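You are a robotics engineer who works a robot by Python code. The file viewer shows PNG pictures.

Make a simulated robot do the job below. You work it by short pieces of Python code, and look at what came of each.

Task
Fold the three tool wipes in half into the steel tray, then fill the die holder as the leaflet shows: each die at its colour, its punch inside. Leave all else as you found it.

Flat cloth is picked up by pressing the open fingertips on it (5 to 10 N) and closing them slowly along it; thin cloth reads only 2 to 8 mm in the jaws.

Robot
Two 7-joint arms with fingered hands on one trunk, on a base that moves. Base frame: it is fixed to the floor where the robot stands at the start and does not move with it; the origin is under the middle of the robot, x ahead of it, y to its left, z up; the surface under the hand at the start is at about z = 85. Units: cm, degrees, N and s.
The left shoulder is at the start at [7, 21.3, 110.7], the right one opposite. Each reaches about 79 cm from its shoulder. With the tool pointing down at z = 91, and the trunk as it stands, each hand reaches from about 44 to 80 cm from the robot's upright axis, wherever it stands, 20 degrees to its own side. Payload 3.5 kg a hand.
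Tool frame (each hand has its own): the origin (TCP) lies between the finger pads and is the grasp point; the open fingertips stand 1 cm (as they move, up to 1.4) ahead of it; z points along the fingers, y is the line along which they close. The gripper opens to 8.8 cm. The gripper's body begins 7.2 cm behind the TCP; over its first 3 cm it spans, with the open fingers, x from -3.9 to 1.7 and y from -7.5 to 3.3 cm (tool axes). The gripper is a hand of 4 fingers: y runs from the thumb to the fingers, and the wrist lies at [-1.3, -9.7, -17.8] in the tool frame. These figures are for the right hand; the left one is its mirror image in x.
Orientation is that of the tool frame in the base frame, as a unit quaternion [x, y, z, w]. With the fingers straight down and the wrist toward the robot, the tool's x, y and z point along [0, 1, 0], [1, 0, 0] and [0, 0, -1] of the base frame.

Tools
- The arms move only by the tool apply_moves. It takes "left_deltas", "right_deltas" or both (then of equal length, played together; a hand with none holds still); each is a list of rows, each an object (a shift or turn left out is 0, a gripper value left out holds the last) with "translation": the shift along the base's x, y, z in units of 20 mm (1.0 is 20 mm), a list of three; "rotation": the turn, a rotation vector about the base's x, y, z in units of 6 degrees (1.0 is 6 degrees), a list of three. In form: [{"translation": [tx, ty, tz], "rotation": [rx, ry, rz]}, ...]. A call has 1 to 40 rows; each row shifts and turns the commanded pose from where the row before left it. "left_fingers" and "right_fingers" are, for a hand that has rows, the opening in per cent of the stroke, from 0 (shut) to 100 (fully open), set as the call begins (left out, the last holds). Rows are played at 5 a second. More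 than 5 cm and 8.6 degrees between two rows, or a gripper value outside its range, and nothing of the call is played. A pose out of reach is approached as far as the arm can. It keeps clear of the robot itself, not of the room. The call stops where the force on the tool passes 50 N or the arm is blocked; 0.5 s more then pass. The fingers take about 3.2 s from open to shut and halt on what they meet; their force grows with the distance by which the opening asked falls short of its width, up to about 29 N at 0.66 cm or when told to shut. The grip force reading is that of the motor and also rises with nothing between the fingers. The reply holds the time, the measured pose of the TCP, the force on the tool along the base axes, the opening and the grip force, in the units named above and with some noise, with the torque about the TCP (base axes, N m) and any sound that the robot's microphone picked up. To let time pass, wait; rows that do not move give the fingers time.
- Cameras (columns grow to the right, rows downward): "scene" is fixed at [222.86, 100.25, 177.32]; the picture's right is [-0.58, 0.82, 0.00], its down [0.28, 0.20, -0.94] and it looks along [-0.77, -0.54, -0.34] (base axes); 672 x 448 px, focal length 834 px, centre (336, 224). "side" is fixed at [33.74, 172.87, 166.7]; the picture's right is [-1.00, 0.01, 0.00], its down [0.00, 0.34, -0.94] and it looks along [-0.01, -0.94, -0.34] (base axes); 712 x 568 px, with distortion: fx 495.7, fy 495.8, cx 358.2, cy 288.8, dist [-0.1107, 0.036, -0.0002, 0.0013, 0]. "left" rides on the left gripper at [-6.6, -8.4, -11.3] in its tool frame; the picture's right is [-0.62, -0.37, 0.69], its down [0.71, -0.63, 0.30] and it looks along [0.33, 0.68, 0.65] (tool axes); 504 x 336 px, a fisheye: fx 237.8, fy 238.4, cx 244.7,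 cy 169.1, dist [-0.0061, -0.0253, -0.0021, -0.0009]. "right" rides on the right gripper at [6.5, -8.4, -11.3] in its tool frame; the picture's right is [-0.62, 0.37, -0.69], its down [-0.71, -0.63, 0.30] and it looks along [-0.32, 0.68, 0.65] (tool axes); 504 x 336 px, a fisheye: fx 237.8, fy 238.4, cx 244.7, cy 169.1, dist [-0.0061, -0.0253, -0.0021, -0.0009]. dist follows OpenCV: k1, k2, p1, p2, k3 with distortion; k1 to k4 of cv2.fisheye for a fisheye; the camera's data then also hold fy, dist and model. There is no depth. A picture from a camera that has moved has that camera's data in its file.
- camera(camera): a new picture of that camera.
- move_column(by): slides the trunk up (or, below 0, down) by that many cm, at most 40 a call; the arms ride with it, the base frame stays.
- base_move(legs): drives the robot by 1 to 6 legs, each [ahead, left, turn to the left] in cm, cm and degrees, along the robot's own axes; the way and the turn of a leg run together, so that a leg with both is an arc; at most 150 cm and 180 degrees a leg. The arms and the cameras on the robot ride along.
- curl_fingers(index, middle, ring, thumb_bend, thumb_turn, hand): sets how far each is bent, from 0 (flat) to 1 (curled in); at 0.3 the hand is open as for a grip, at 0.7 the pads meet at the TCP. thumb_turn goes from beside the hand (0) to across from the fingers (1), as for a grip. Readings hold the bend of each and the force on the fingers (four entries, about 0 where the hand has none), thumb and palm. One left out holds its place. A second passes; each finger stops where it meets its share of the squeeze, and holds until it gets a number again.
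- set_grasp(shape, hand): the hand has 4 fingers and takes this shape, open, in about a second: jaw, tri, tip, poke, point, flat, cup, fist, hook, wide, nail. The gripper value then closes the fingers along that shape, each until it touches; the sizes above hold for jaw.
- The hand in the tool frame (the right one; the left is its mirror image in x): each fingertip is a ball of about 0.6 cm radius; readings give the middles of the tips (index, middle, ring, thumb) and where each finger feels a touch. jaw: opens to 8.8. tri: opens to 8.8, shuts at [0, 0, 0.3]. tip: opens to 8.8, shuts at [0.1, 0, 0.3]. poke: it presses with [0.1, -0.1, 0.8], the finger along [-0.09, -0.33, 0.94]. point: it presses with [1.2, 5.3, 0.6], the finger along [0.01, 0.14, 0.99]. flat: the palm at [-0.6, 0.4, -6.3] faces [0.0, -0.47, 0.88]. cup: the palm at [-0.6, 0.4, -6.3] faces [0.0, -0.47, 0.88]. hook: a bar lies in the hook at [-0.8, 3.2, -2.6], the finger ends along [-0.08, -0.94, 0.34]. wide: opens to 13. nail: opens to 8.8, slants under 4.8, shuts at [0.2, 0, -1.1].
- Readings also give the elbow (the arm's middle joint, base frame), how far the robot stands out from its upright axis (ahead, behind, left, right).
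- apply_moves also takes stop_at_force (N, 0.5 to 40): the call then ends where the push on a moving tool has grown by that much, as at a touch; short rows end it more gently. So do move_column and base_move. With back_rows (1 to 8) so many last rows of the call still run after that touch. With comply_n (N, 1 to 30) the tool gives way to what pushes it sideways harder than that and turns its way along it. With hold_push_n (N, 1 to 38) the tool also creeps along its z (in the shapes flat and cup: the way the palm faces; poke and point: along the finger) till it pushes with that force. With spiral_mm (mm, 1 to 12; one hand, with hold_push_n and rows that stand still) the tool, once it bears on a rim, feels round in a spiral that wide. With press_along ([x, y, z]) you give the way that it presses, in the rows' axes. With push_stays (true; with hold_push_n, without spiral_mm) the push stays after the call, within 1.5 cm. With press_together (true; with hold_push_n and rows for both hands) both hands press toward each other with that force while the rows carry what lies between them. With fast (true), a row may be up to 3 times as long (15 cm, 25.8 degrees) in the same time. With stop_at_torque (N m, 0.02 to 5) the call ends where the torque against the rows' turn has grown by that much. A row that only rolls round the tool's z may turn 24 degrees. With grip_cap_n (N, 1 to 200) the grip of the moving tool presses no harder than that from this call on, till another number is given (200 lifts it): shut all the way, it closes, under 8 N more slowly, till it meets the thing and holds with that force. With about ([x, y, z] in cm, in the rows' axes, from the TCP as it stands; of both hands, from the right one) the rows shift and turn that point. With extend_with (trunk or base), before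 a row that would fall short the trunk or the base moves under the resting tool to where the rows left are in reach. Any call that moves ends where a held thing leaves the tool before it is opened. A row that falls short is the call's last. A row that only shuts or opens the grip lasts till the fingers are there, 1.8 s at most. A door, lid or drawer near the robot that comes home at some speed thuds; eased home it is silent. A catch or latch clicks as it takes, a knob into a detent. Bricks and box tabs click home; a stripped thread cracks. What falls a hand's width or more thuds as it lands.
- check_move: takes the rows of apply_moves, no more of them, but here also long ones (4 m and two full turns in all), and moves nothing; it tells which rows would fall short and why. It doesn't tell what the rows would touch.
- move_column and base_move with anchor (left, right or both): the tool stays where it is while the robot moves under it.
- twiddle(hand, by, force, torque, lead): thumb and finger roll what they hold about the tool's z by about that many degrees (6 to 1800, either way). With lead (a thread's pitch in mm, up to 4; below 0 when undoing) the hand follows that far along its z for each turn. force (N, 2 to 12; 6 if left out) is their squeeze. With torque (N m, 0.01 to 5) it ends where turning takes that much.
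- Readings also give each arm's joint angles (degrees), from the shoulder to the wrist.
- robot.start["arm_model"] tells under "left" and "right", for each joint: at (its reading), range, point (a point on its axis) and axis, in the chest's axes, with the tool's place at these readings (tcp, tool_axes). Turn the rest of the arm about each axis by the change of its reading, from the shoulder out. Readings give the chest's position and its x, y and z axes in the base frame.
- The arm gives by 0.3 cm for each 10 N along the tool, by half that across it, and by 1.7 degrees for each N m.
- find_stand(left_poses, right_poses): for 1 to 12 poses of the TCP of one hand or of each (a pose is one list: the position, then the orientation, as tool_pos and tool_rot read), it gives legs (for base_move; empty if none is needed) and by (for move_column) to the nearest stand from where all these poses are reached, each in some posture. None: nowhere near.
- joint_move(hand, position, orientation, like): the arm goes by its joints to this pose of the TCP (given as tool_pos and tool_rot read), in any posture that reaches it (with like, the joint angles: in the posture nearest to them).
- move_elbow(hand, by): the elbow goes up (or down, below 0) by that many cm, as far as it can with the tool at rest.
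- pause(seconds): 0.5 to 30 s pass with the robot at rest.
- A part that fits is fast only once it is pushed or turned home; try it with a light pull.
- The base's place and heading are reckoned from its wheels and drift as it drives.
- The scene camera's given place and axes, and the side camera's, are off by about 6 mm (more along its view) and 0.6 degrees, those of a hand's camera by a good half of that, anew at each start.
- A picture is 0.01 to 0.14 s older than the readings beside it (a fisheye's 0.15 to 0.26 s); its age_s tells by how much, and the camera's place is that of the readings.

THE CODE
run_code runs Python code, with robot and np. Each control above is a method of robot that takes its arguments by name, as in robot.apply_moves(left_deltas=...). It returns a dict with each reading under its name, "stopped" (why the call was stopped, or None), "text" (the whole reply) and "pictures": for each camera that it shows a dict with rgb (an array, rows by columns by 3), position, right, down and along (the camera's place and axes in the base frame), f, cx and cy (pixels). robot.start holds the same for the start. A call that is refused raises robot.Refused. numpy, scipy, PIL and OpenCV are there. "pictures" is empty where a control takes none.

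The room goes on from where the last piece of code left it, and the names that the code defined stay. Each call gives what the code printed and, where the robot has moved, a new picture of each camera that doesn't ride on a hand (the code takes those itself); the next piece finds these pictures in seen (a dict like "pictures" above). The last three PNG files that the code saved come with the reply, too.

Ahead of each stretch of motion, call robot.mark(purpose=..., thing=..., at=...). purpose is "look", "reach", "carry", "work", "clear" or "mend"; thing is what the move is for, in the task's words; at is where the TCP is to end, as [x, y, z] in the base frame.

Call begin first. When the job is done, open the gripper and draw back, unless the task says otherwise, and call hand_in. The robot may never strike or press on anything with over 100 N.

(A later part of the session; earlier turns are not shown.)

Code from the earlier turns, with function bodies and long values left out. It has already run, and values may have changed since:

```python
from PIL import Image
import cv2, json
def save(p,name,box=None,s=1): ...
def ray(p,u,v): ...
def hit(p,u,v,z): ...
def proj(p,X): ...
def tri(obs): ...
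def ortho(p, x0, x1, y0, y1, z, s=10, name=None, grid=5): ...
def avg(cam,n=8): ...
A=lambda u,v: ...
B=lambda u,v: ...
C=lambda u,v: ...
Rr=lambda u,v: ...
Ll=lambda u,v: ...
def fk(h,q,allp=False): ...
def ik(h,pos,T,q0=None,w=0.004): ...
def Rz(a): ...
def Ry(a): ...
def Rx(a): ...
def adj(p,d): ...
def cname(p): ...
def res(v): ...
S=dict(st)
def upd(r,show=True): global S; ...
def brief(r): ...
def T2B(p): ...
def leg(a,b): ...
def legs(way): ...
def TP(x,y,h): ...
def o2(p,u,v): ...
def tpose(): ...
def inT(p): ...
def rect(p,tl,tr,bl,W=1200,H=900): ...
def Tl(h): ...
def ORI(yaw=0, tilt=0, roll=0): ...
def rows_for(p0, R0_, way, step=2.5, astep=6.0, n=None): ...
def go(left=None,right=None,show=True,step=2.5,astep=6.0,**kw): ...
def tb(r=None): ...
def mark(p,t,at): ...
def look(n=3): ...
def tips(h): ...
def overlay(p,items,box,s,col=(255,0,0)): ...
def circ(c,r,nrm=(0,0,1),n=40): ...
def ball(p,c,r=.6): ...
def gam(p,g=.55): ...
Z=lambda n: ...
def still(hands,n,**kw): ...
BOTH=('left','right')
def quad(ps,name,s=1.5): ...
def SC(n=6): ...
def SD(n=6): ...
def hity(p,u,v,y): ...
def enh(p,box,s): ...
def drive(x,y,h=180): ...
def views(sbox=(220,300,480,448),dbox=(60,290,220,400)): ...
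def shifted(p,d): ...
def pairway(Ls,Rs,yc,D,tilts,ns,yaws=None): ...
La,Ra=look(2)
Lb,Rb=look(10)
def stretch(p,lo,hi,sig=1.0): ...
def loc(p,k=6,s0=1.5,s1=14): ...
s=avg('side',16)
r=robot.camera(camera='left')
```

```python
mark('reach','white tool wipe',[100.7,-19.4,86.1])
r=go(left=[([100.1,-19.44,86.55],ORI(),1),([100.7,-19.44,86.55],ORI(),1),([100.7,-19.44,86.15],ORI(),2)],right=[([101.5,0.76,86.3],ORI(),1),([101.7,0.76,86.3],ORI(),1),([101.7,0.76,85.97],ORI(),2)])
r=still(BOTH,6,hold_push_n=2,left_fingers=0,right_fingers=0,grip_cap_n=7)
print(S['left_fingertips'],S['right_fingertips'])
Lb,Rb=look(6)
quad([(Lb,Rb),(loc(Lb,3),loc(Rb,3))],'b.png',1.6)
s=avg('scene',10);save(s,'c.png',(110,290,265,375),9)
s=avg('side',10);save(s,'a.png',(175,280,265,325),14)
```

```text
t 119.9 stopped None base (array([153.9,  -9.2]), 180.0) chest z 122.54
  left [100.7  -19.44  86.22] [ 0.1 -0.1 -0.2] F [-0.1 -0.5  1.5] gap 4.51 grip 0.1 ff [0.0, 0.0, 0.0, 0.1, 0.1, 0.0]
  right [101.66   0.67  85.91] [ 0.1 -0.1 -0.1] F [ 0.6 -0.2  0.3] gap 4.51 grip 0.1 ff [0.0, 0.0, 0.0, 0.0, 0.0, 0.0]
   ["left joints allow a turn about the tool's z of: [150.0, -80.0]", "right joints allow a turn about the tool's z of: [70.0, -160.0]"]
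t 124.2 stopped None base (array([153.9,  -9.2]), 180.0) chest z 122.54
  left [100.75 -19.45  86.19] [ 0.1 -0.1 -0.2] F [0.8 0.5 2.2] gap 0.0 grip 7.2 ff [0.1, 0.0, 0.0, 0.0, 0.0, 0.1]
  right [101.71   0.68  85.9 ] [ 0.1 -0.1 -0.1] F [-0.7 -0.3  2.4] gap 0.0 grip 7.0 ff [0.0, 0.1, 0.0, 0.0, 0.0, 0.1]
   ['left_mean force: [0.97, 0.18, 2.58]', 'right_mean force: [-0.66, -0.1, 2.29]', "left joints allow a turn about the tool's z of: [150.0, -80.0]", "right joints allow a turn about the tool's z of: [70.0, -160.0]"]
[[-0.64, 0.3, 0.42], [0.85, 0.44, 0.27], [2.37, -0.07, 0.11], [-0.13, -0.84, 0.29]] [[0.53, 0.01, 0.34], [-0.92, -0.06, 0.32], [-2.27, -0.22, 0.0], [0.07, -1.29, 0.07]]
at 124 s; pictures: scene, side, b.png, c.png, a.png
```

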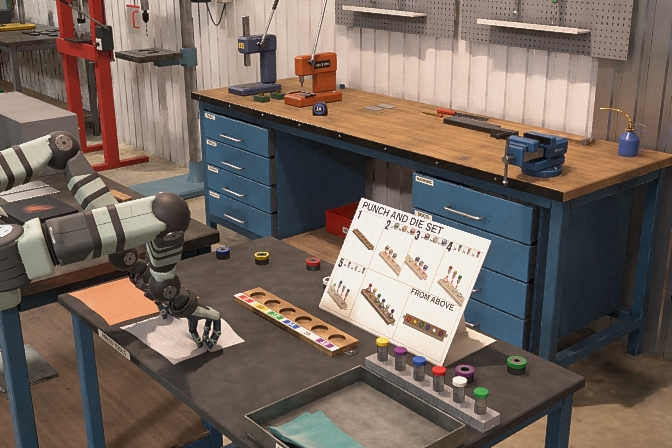

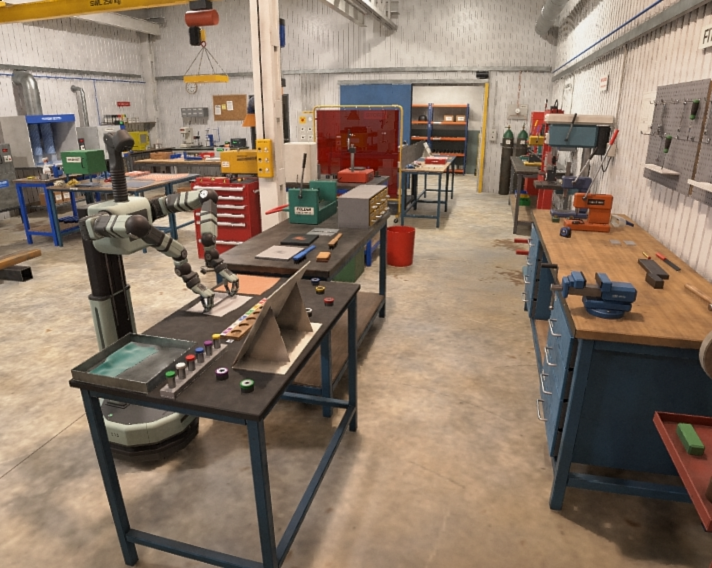

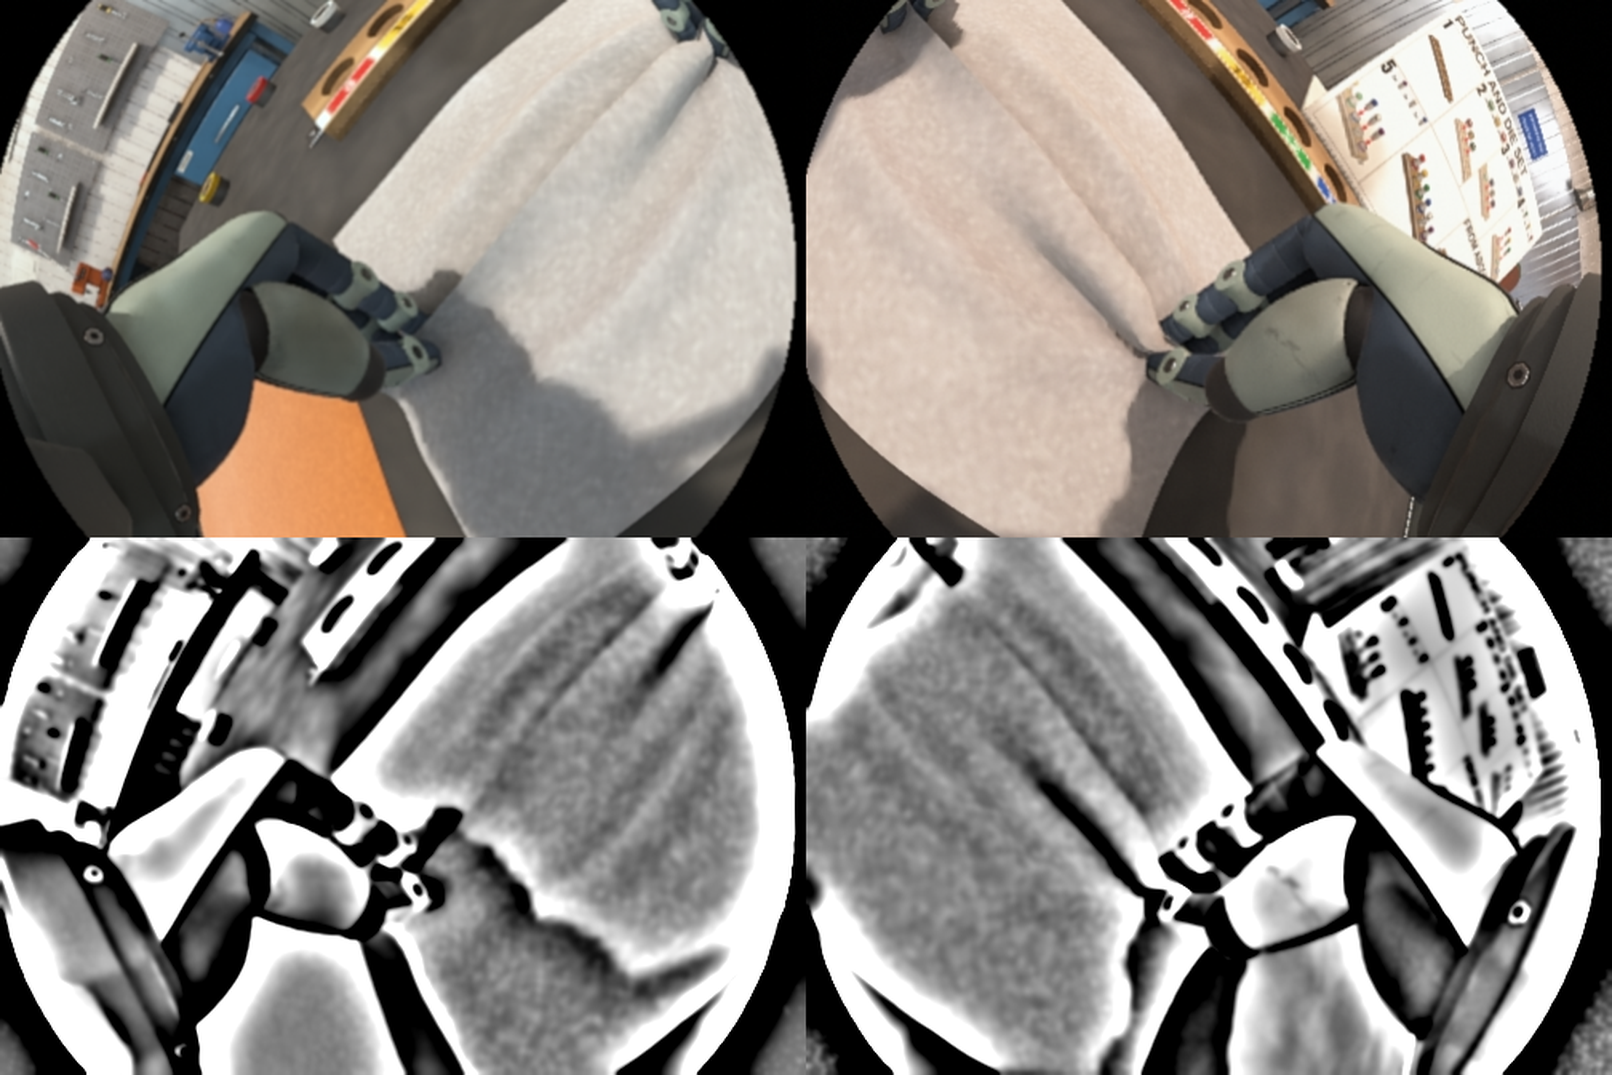

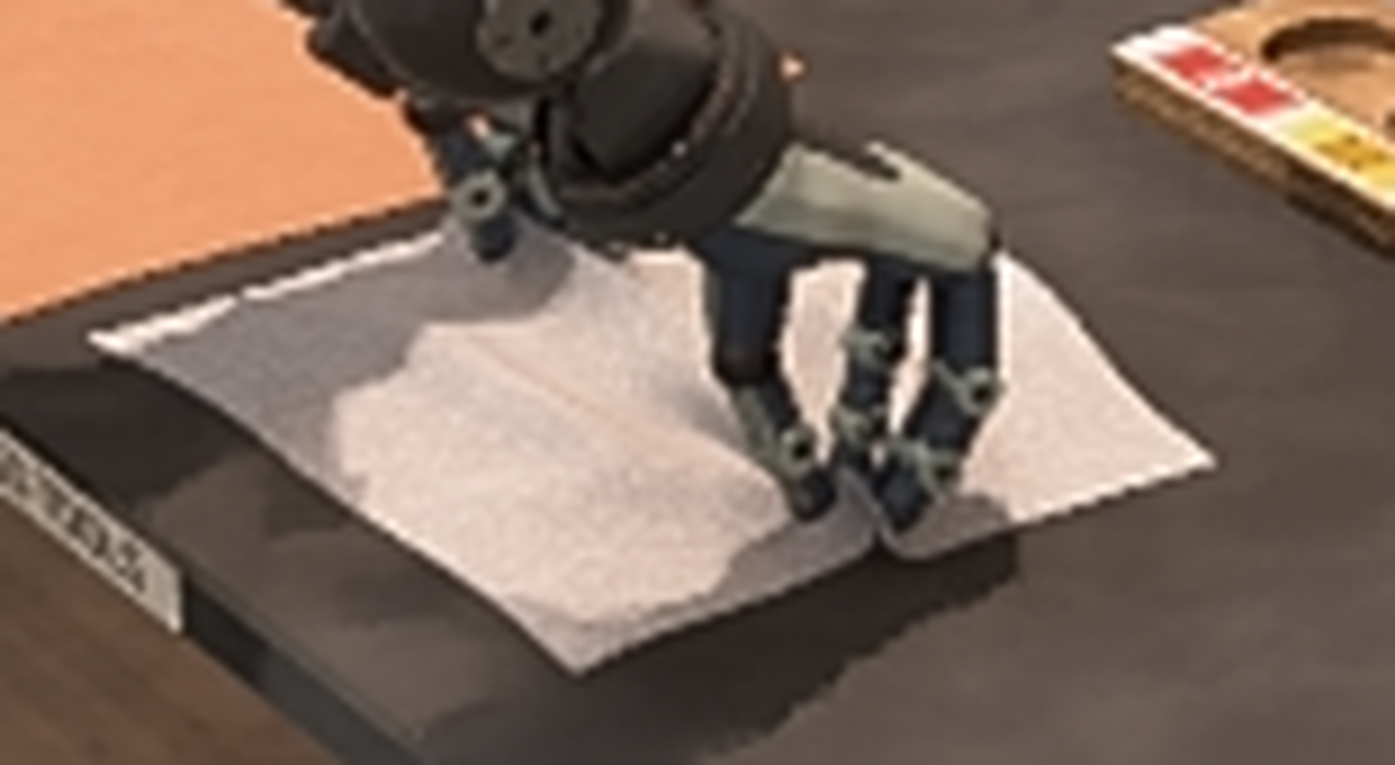

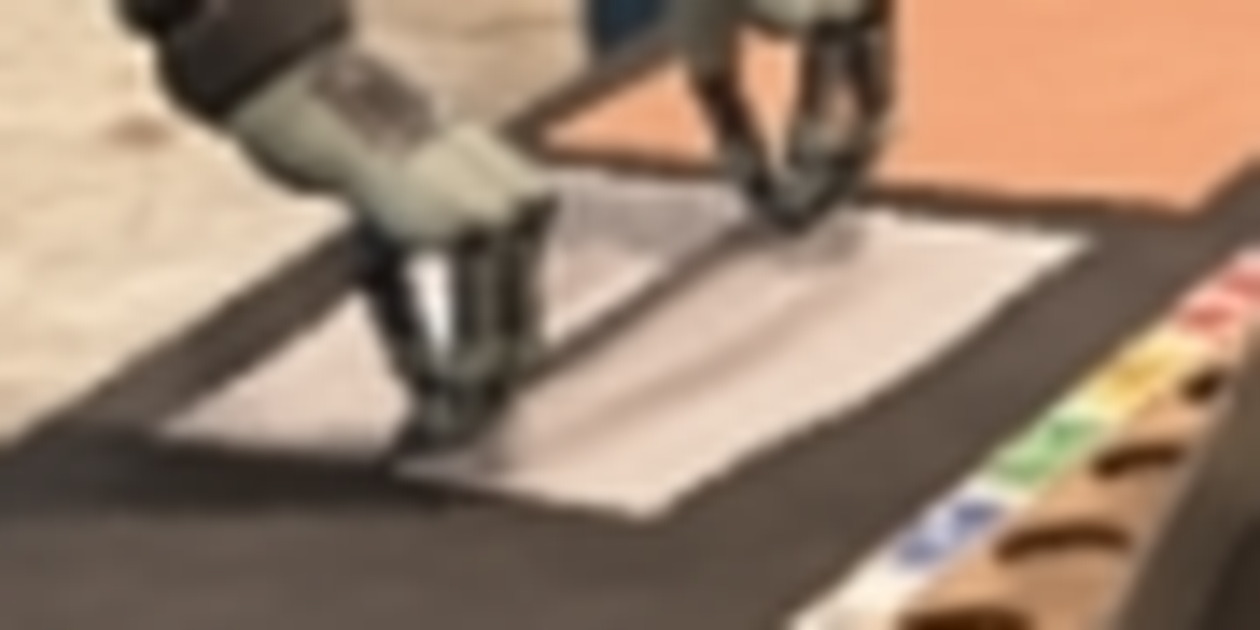

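```python
mark('carry','white tool wipe',[100.8,-19.4,103])
pl,_=Tl('left');pr,_=Tl('right')
r=go(left=[(pl+[0,0.05,3],ORI(),4),([100.9,pl[1]+.15,103],ORI(),9)],right=[(pr+[0,-.05,3],ORI(),4),([101.6,pr[1]-.15,102.8],ORI(),9)])
Lb,Rb=look(3)
quad([(Lb,Rb)],'a.png',1.8)
s=avg('scene',6);save(s,'b.png',(110,220,290,380),6)
s=avg('side',6);save(s,'c.png',(170,240,270,330),10)
```

```text
t 128.0 stopped None base (array([153.9,  -9.2]), 180.0) chest z 122.46
  left [100.86 -19.2  102.86] [ 0.1 -0.1  0.2] F [-0.  -0.2 -0.2] gap 0.0 grip 7.2 ff [0.0, 0.1, 0.0, 0.1, 0.0, 0.0]
  right [101.6    0.58 102.74] [-0.1 -0.1  0.3] F [ 0.1 -0.2 -0.2] gap 0.0 grip 7.1 ff [0.0, 0.0, 0.0, 0.0, 0.0, 0.1]
   ["left joints allow a turn about the tool's z of: [250.0, -70.0]", "right joints allow a turn about the tool's z of: [70.0, -230.0]"]
at 128 s; pictures: scene, side, a.png, b.png, c.png
```

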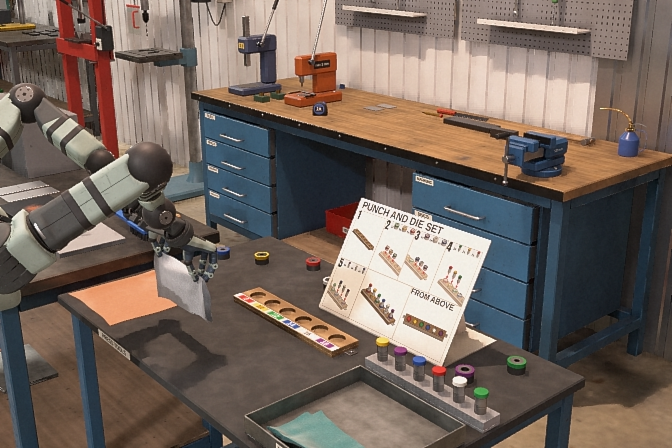

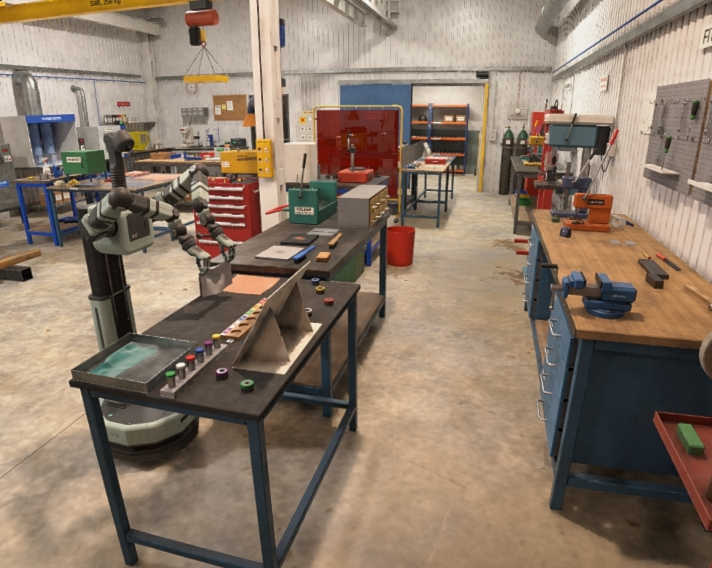

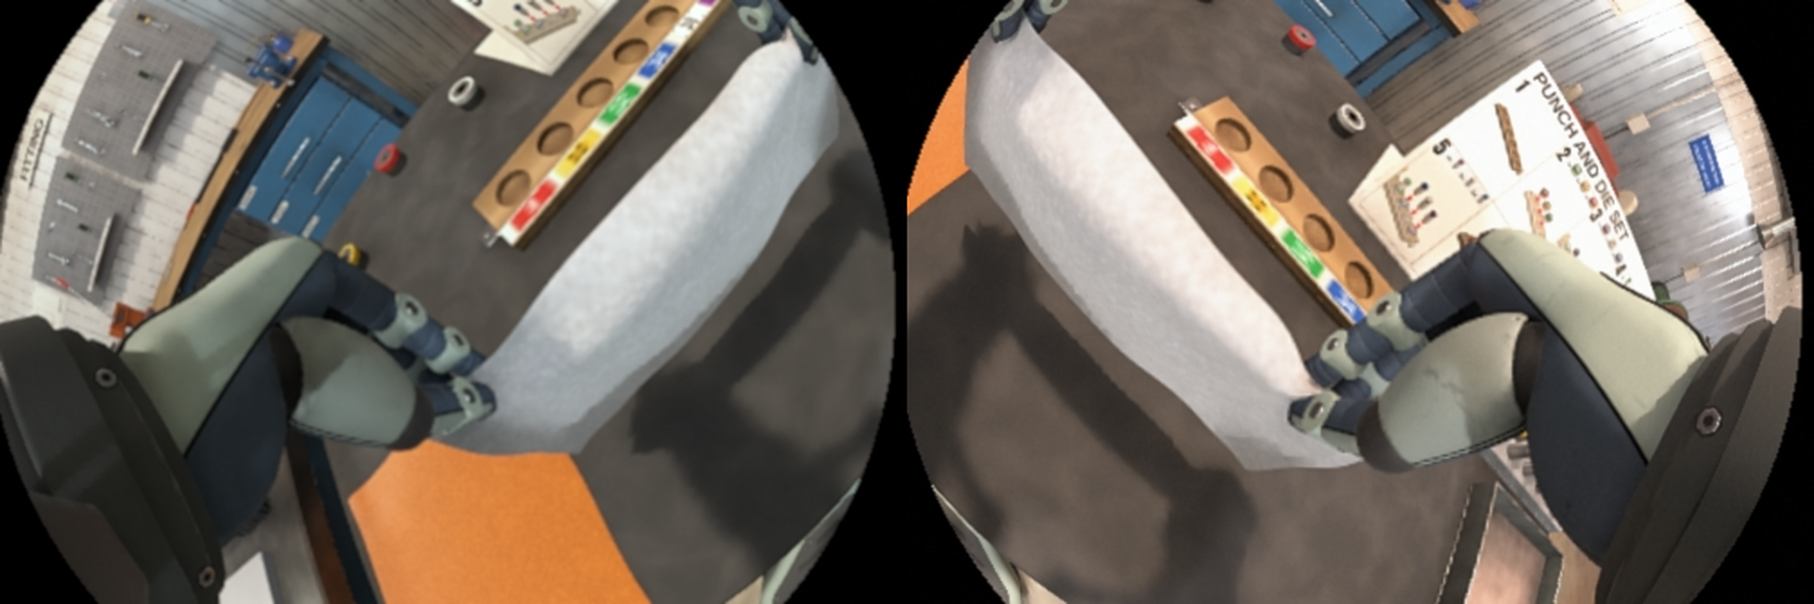

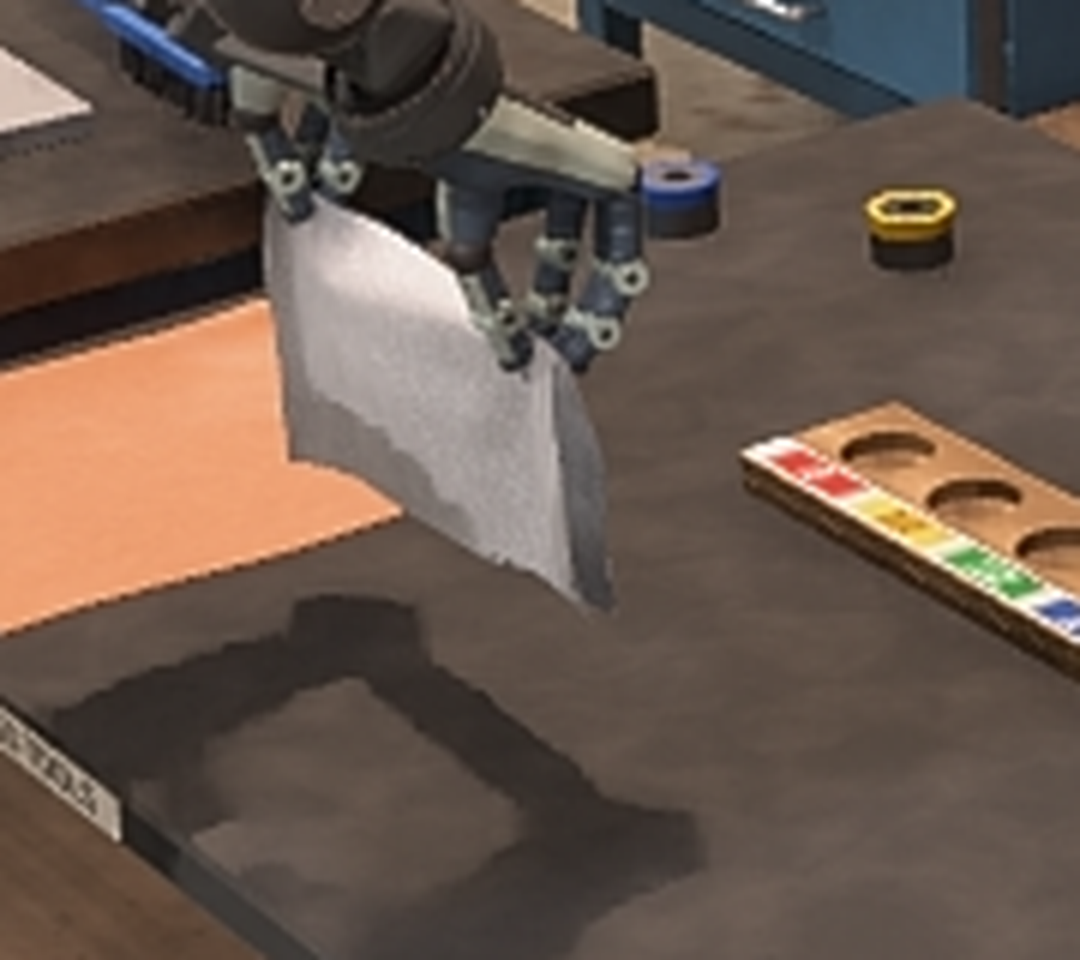

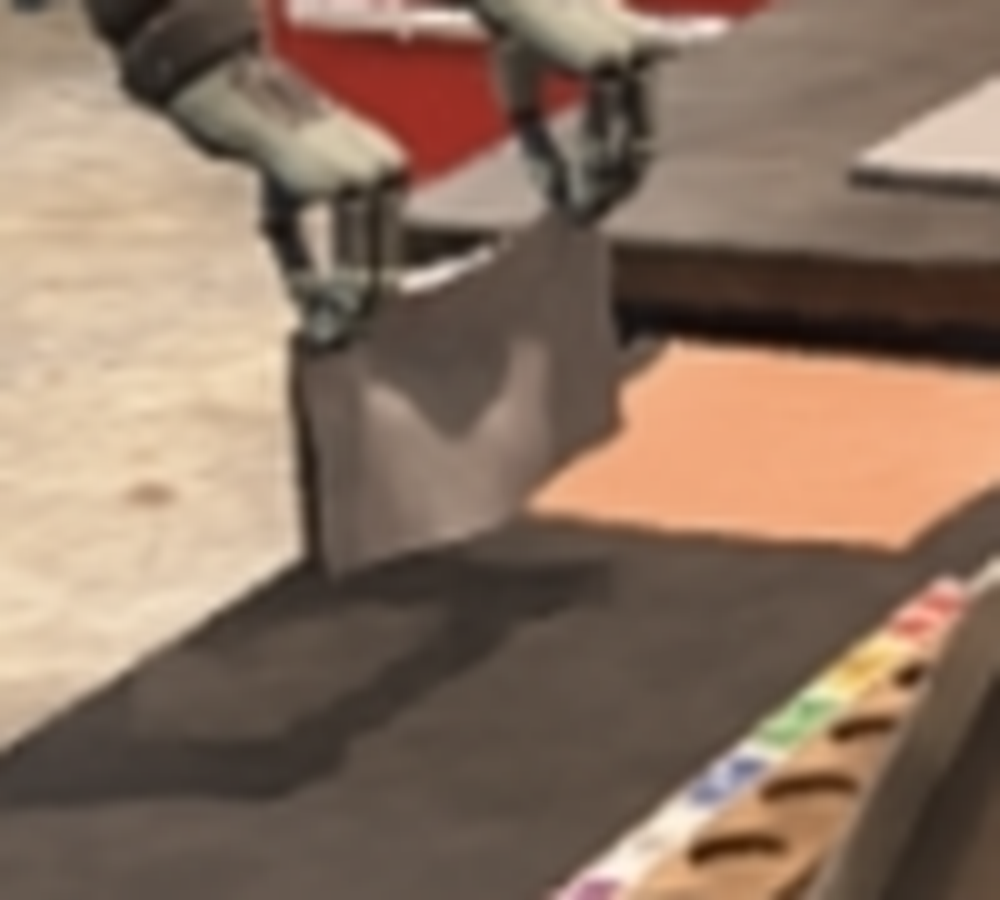

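```python
s1=SC(4);s2=SD(4)
print('right corner',tri([(s1,110+608/6-.5,220+612/6-.5),(s2,170+335/10-.5,240+578/10-.5)]))
mark('carry','white tool wipe',[88.5,41,87])
r=drive(153.5,51.0)
Lb,Rb=look(2)
quad([(gam(Lb,.8),gam(Rb,.8))],'a.png',1.8)
Image.fromarray(np.hstack([ortho(Lb,75,125,28,74,88.6,15),ortho(Rb,75,125,28,74,88.6,15)])).save('o.png')
```

```text
right corner (array([100.64747602,   4.65800279,  92.1602797 ]), [0.0, 0.0])
t 132.2 stopped None base (array([153.7,  50.4]), 179.7) chest z 122.46
  left [100.25  40.84 102.86] [0.2 0.  0. ] F [-0.1 -0.1  0. ] gap 0.0 grip 7.0 ff [0.0, 0.1, 0.0, 0.1, 0.0, 0.0]
  right [101.05  60.6  102.65] [-0.1 -0.1  0. ] F [ 0.1 -0.2 -0.4] gap 0.0 grip 7.2 ff [0.0, 0.0, 0.0, 0.0, 0.0, 0.0]
at 132 s; pictures: scene, side, a.png, o.png
```

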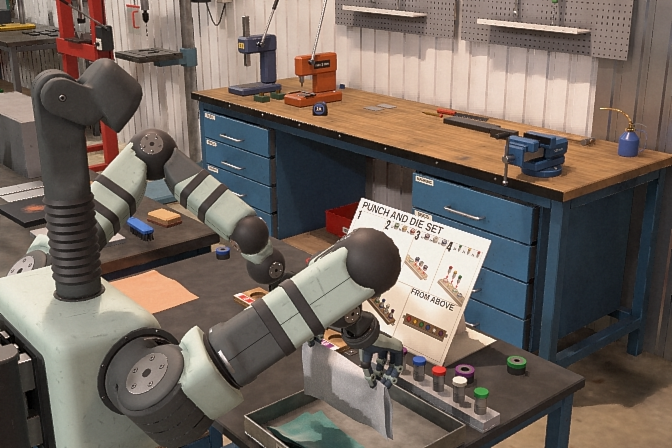

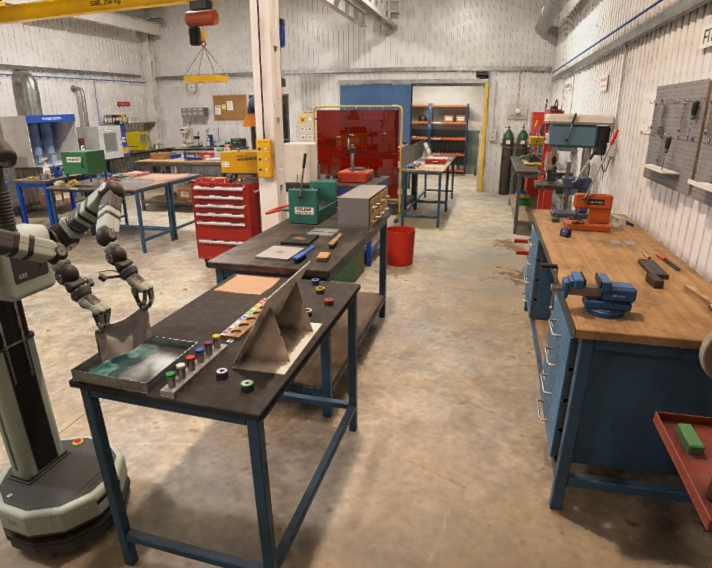

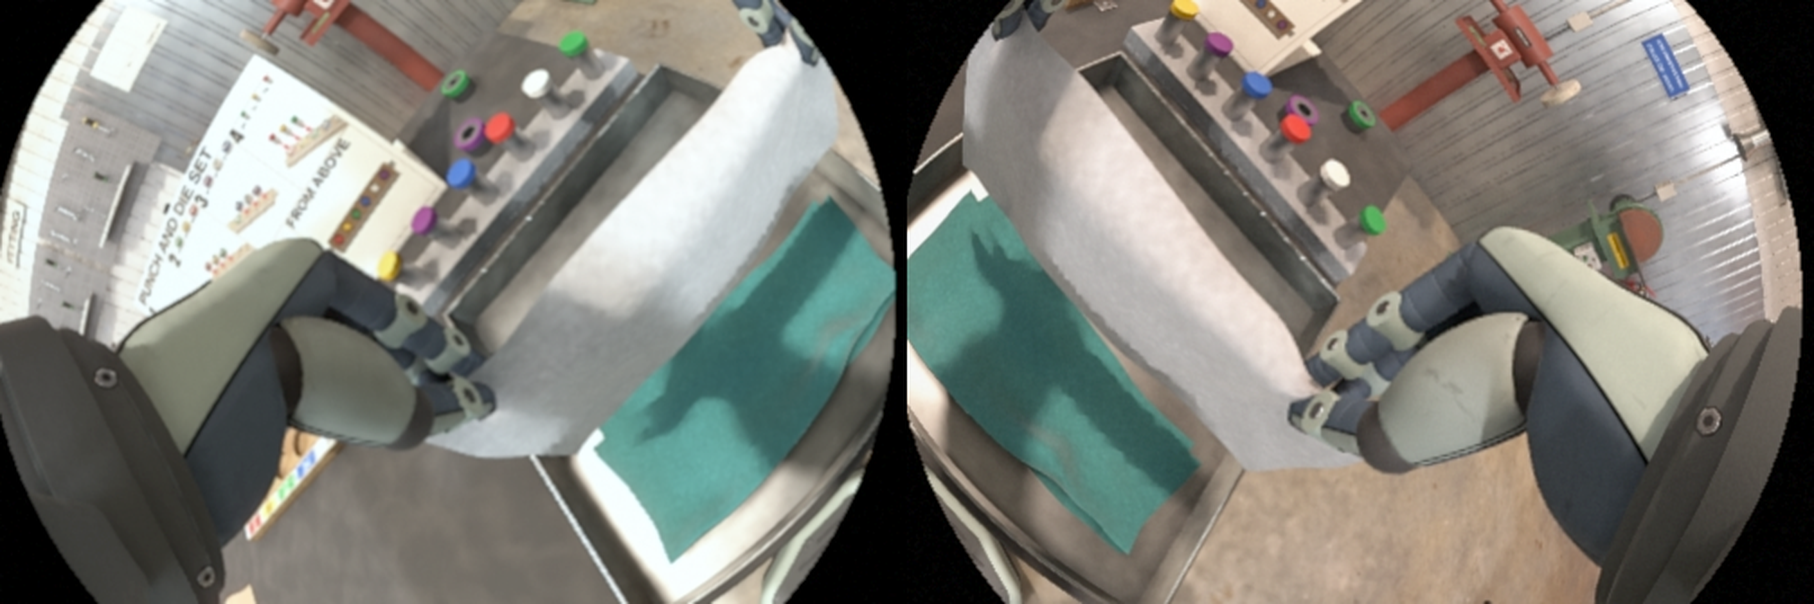

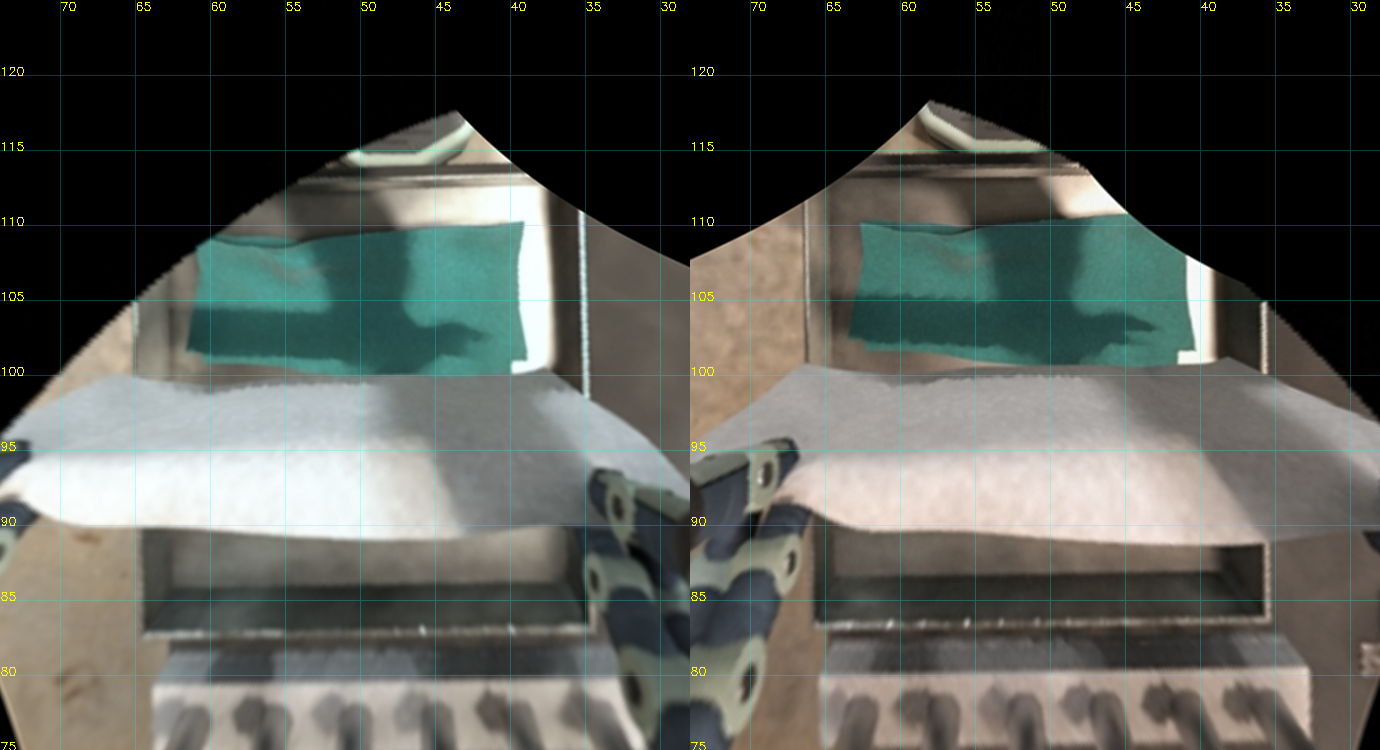

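```python
mark('work','white tool wipe',[87.8,40.55,87])
def layway(path,dx,yc,D):
    lw,rw=pairway([(x,z) for x,z,t,n in path],[(x+dx,z-.15) for x,z,t,n in path],yc,D,[p[2] for p in path],[p[3] for p in path]);return lw,rw
lw,rw=layway([(103.2,98.4,6,4),(102.4,97.0,8,3),(99.3,95.9,8,5),(96.5,94.0,8,4)],.65,50.4,19.75)
r=go(left=lw,right=rw)
Lb,Rb=views()
```

```text
t 136.1 stopped None base (array([153.7,  50.4]), 179.7) chest z 122.45
  left [96.54 40.6  94.  ] [-0.1 -7.7 -0.1] F [-0.4 -0.4 -0.2] gap 0.0 grip 7.1 ff [0.0, 0.1, 0.0, 0.0, 0.1, 0.1]
  right [97.17 60.38 93.88] [-0.1 -7.9  0.1] F [-0.3 -0.3 -0.2] gap 0.0 grip 6.9 ff [0.1, 0.1, 0.0, 0.0, 0.1, 0.0]
   ["left joints allow a turn about the tool's z of: [110.0, -60.0]", "right joints allow a turn about the tool's z of: [60.0, -120.0]"]
at 136 s; pictures: scene, side, a.png, b.png, c.png
```

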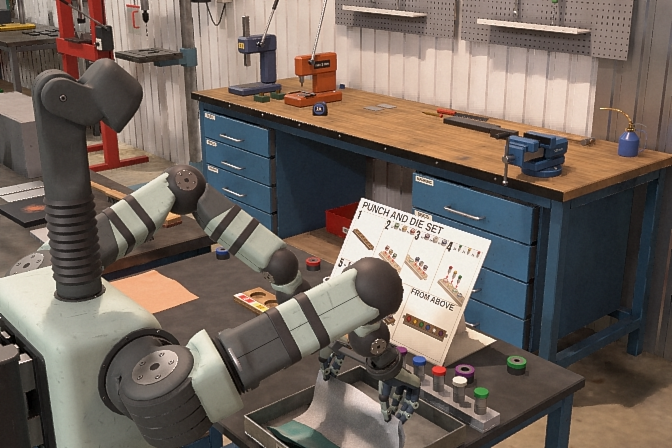

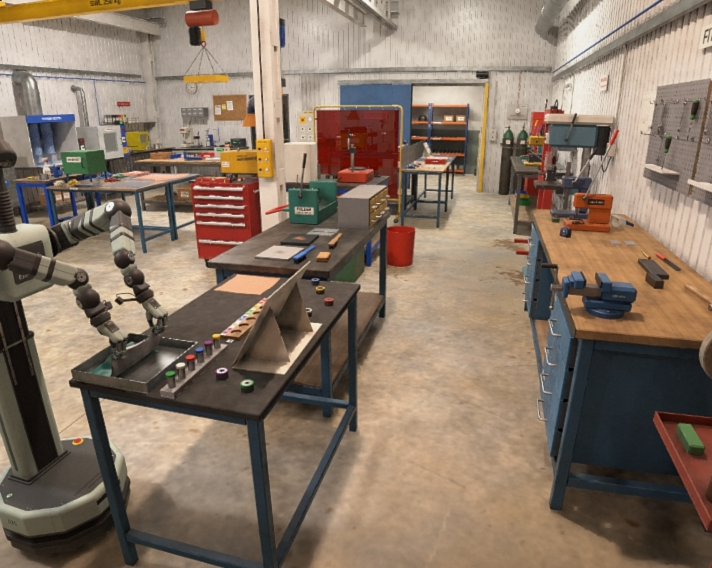

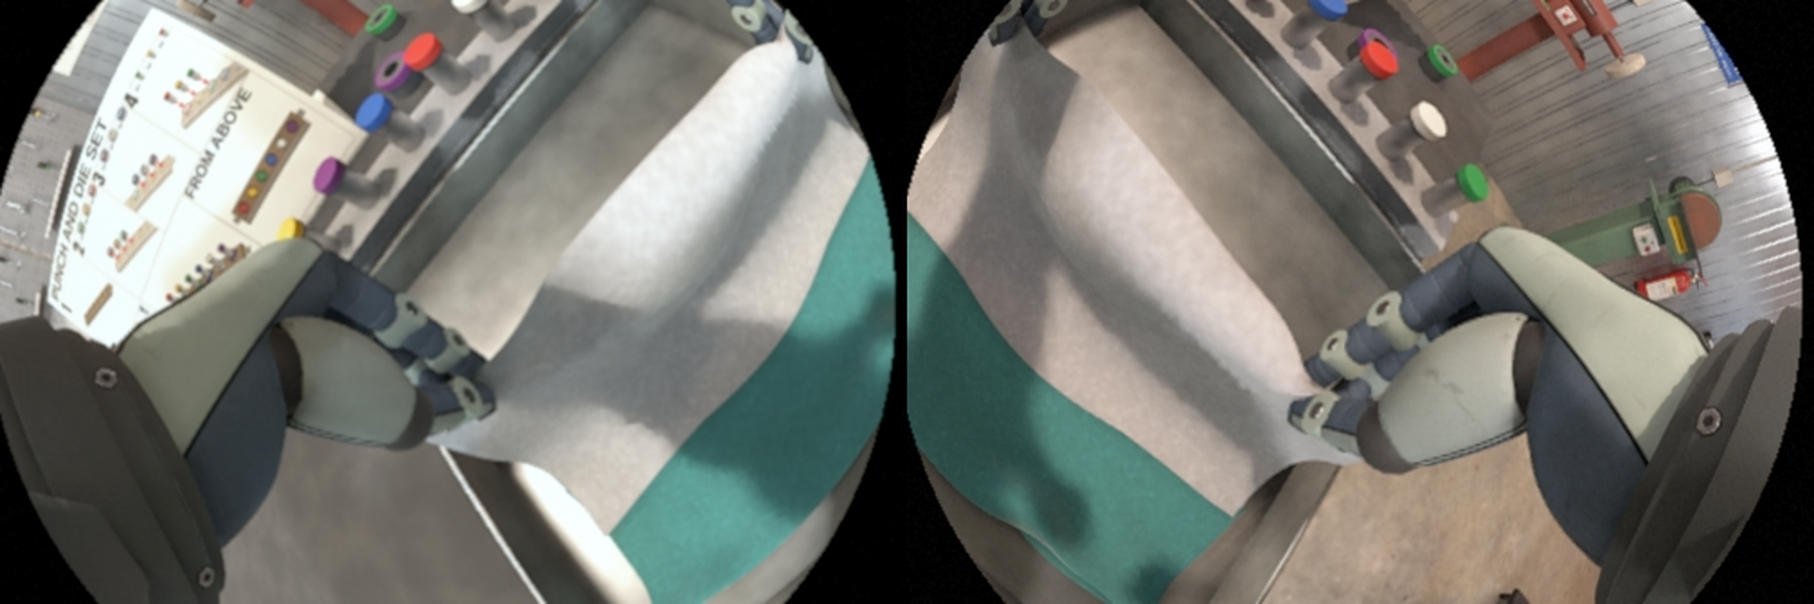

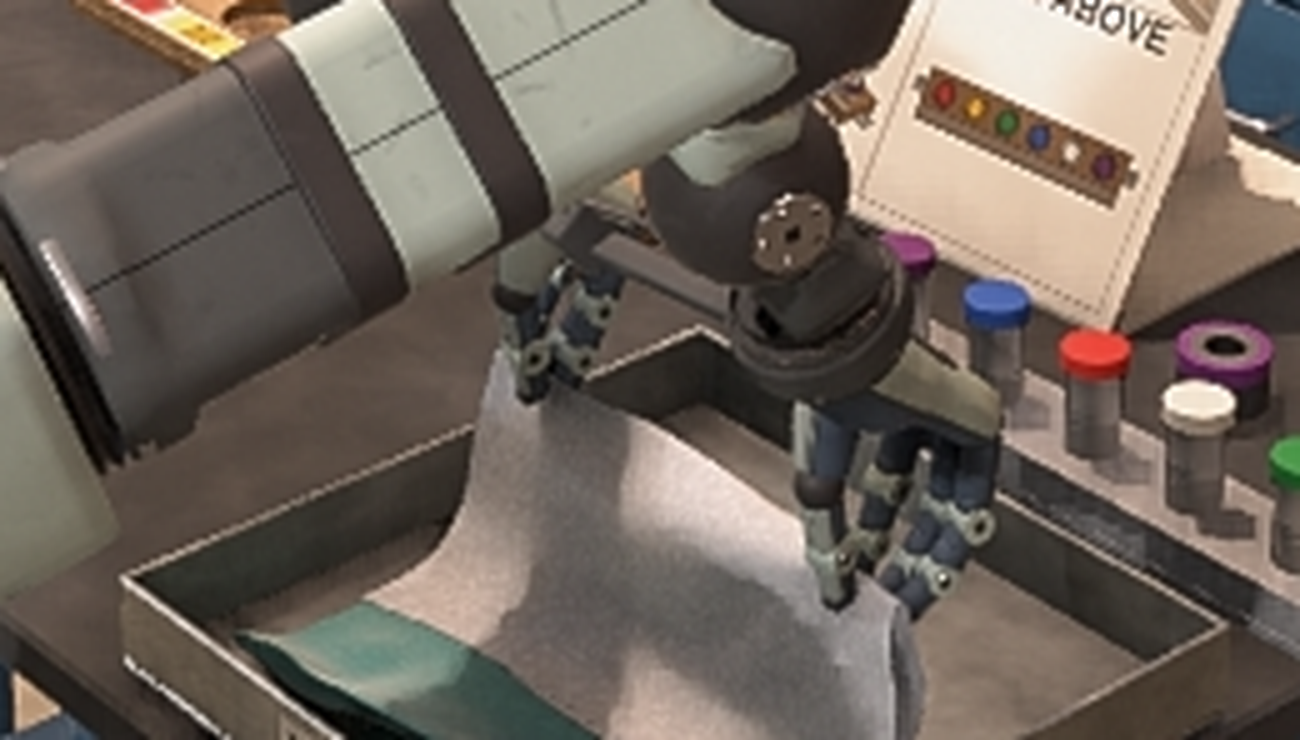

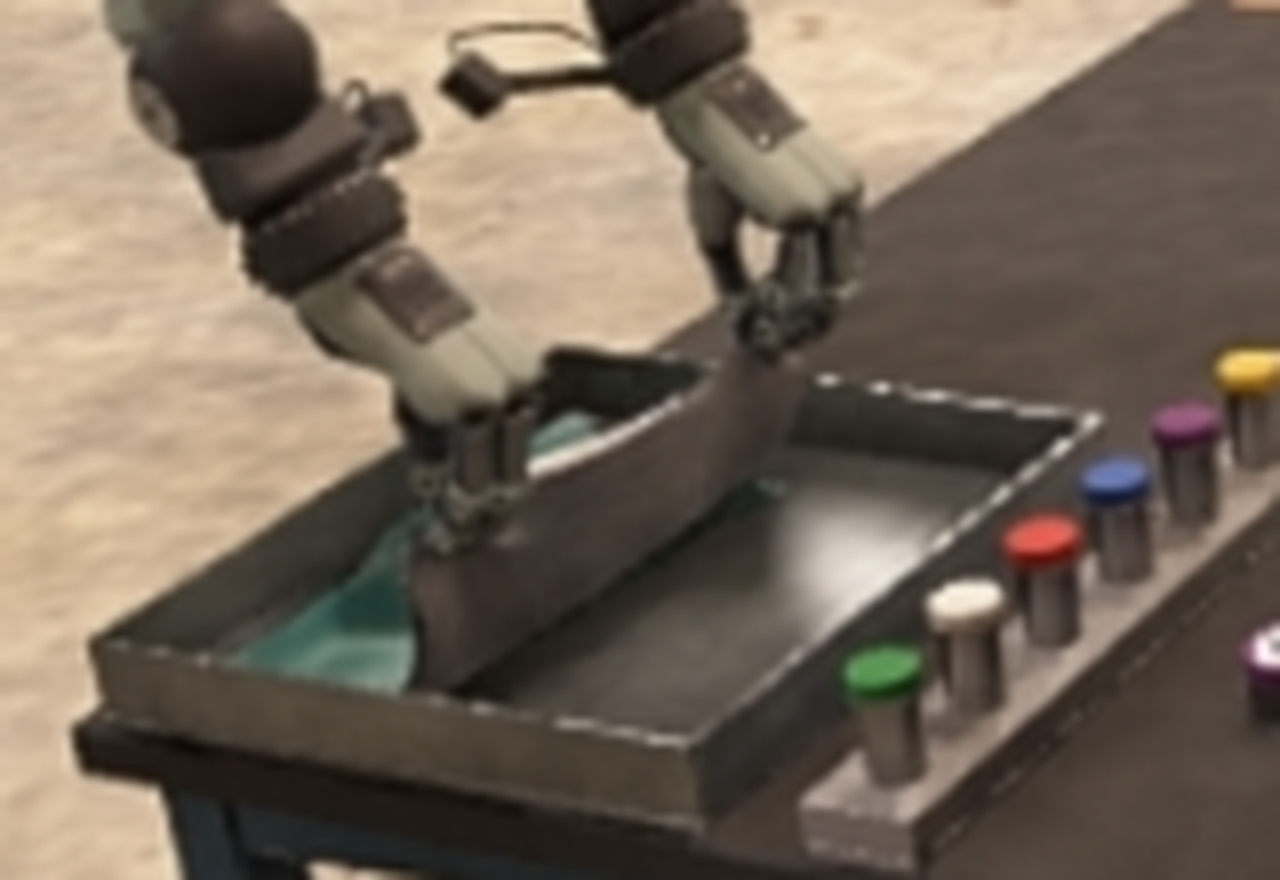

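```python
lw,rw=layway([(92,90.4,8,6),(87.7,87.2,6,6)],.65,50.4,19.75)
r=go(left=lw,right=rw)
mark('clear','white tool wipe',[100,40.6,98])
pl,Rl=Tl('left');pr,Rr_=Tl('right')
r=go(left=[(pl+[0,0,.3],Rl,5),(pl+[-.4,0,3.3],Rl,4),([99.5,40.6,98],ORI(),7)],right=[(pr+[0,0,.3],Rr_,5),(pr+[-.4,0,3.3],Rr_,4),([100.2,60.3,98],ORI(),7)],left_fingers=30,right_fingers=30)
Lb,Rb=views()
Image.fromarray(np.hstack([ortho(Lb,80,118,31,71,85.6,18),ortho(Rb,80,118,31,71,85.6,18)])).save('b.png')
```

```text
t 139.3 stopped None base (array([153.7,  50.4]), 179.7) chest z 122.41
  left [87.68 40.59 87.17] [-0.  -6.1  0.1] F [ 0.6 -0.2  0.3] gap 0.0 grip 7.1 ff [0.0, 0.7, 0.0, 0.0, 0.0, 0.0]
  right [88.4  60.26 87.04] [-0.1 -6.3  0. ] F [-0.5 -0.2  0. ] gap 0.0 grip 7.0 ff [0.0, 0.0, 0.0, 0.0, 0.0, 0.0]
   ['left_touch: [-, [1.06, 3.68, -2.46], -, -]', "left joints allow a turn about the tool's z of: [50.0, -30.0]", "right joints allow a turn about the tool's z of: [30.0, -60.0]"]
t 144.2 stopped None base (array([153.7,  50.4]), 179.7) chest z 122.37
  left [99.55 40.57 98.07] [ 0.1 -0.1  0.1] F [ 0.1 -0.2 -0.1] gap 2.69 grip 0.0 ff [0.0, 0.0, 0.0, 0.0, 0.0, 0.0]
  right [100.11  60.37  97.93] [0.1 0.1 0.1] F [ 0.3 -0.  -0.1] gap 2.47 grip 0.0 ff [0.0, 0.0, 0.0, 0.1, 0.1, 0.0]
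   ["left joints allow a turn about the tool's z of: [250.0, -70.0]", "right joints allow a turn about the tool's z of: [70.0, -230.0]"]
at 144 s; pictures: scene, side, a.png, c.png, b.png
```

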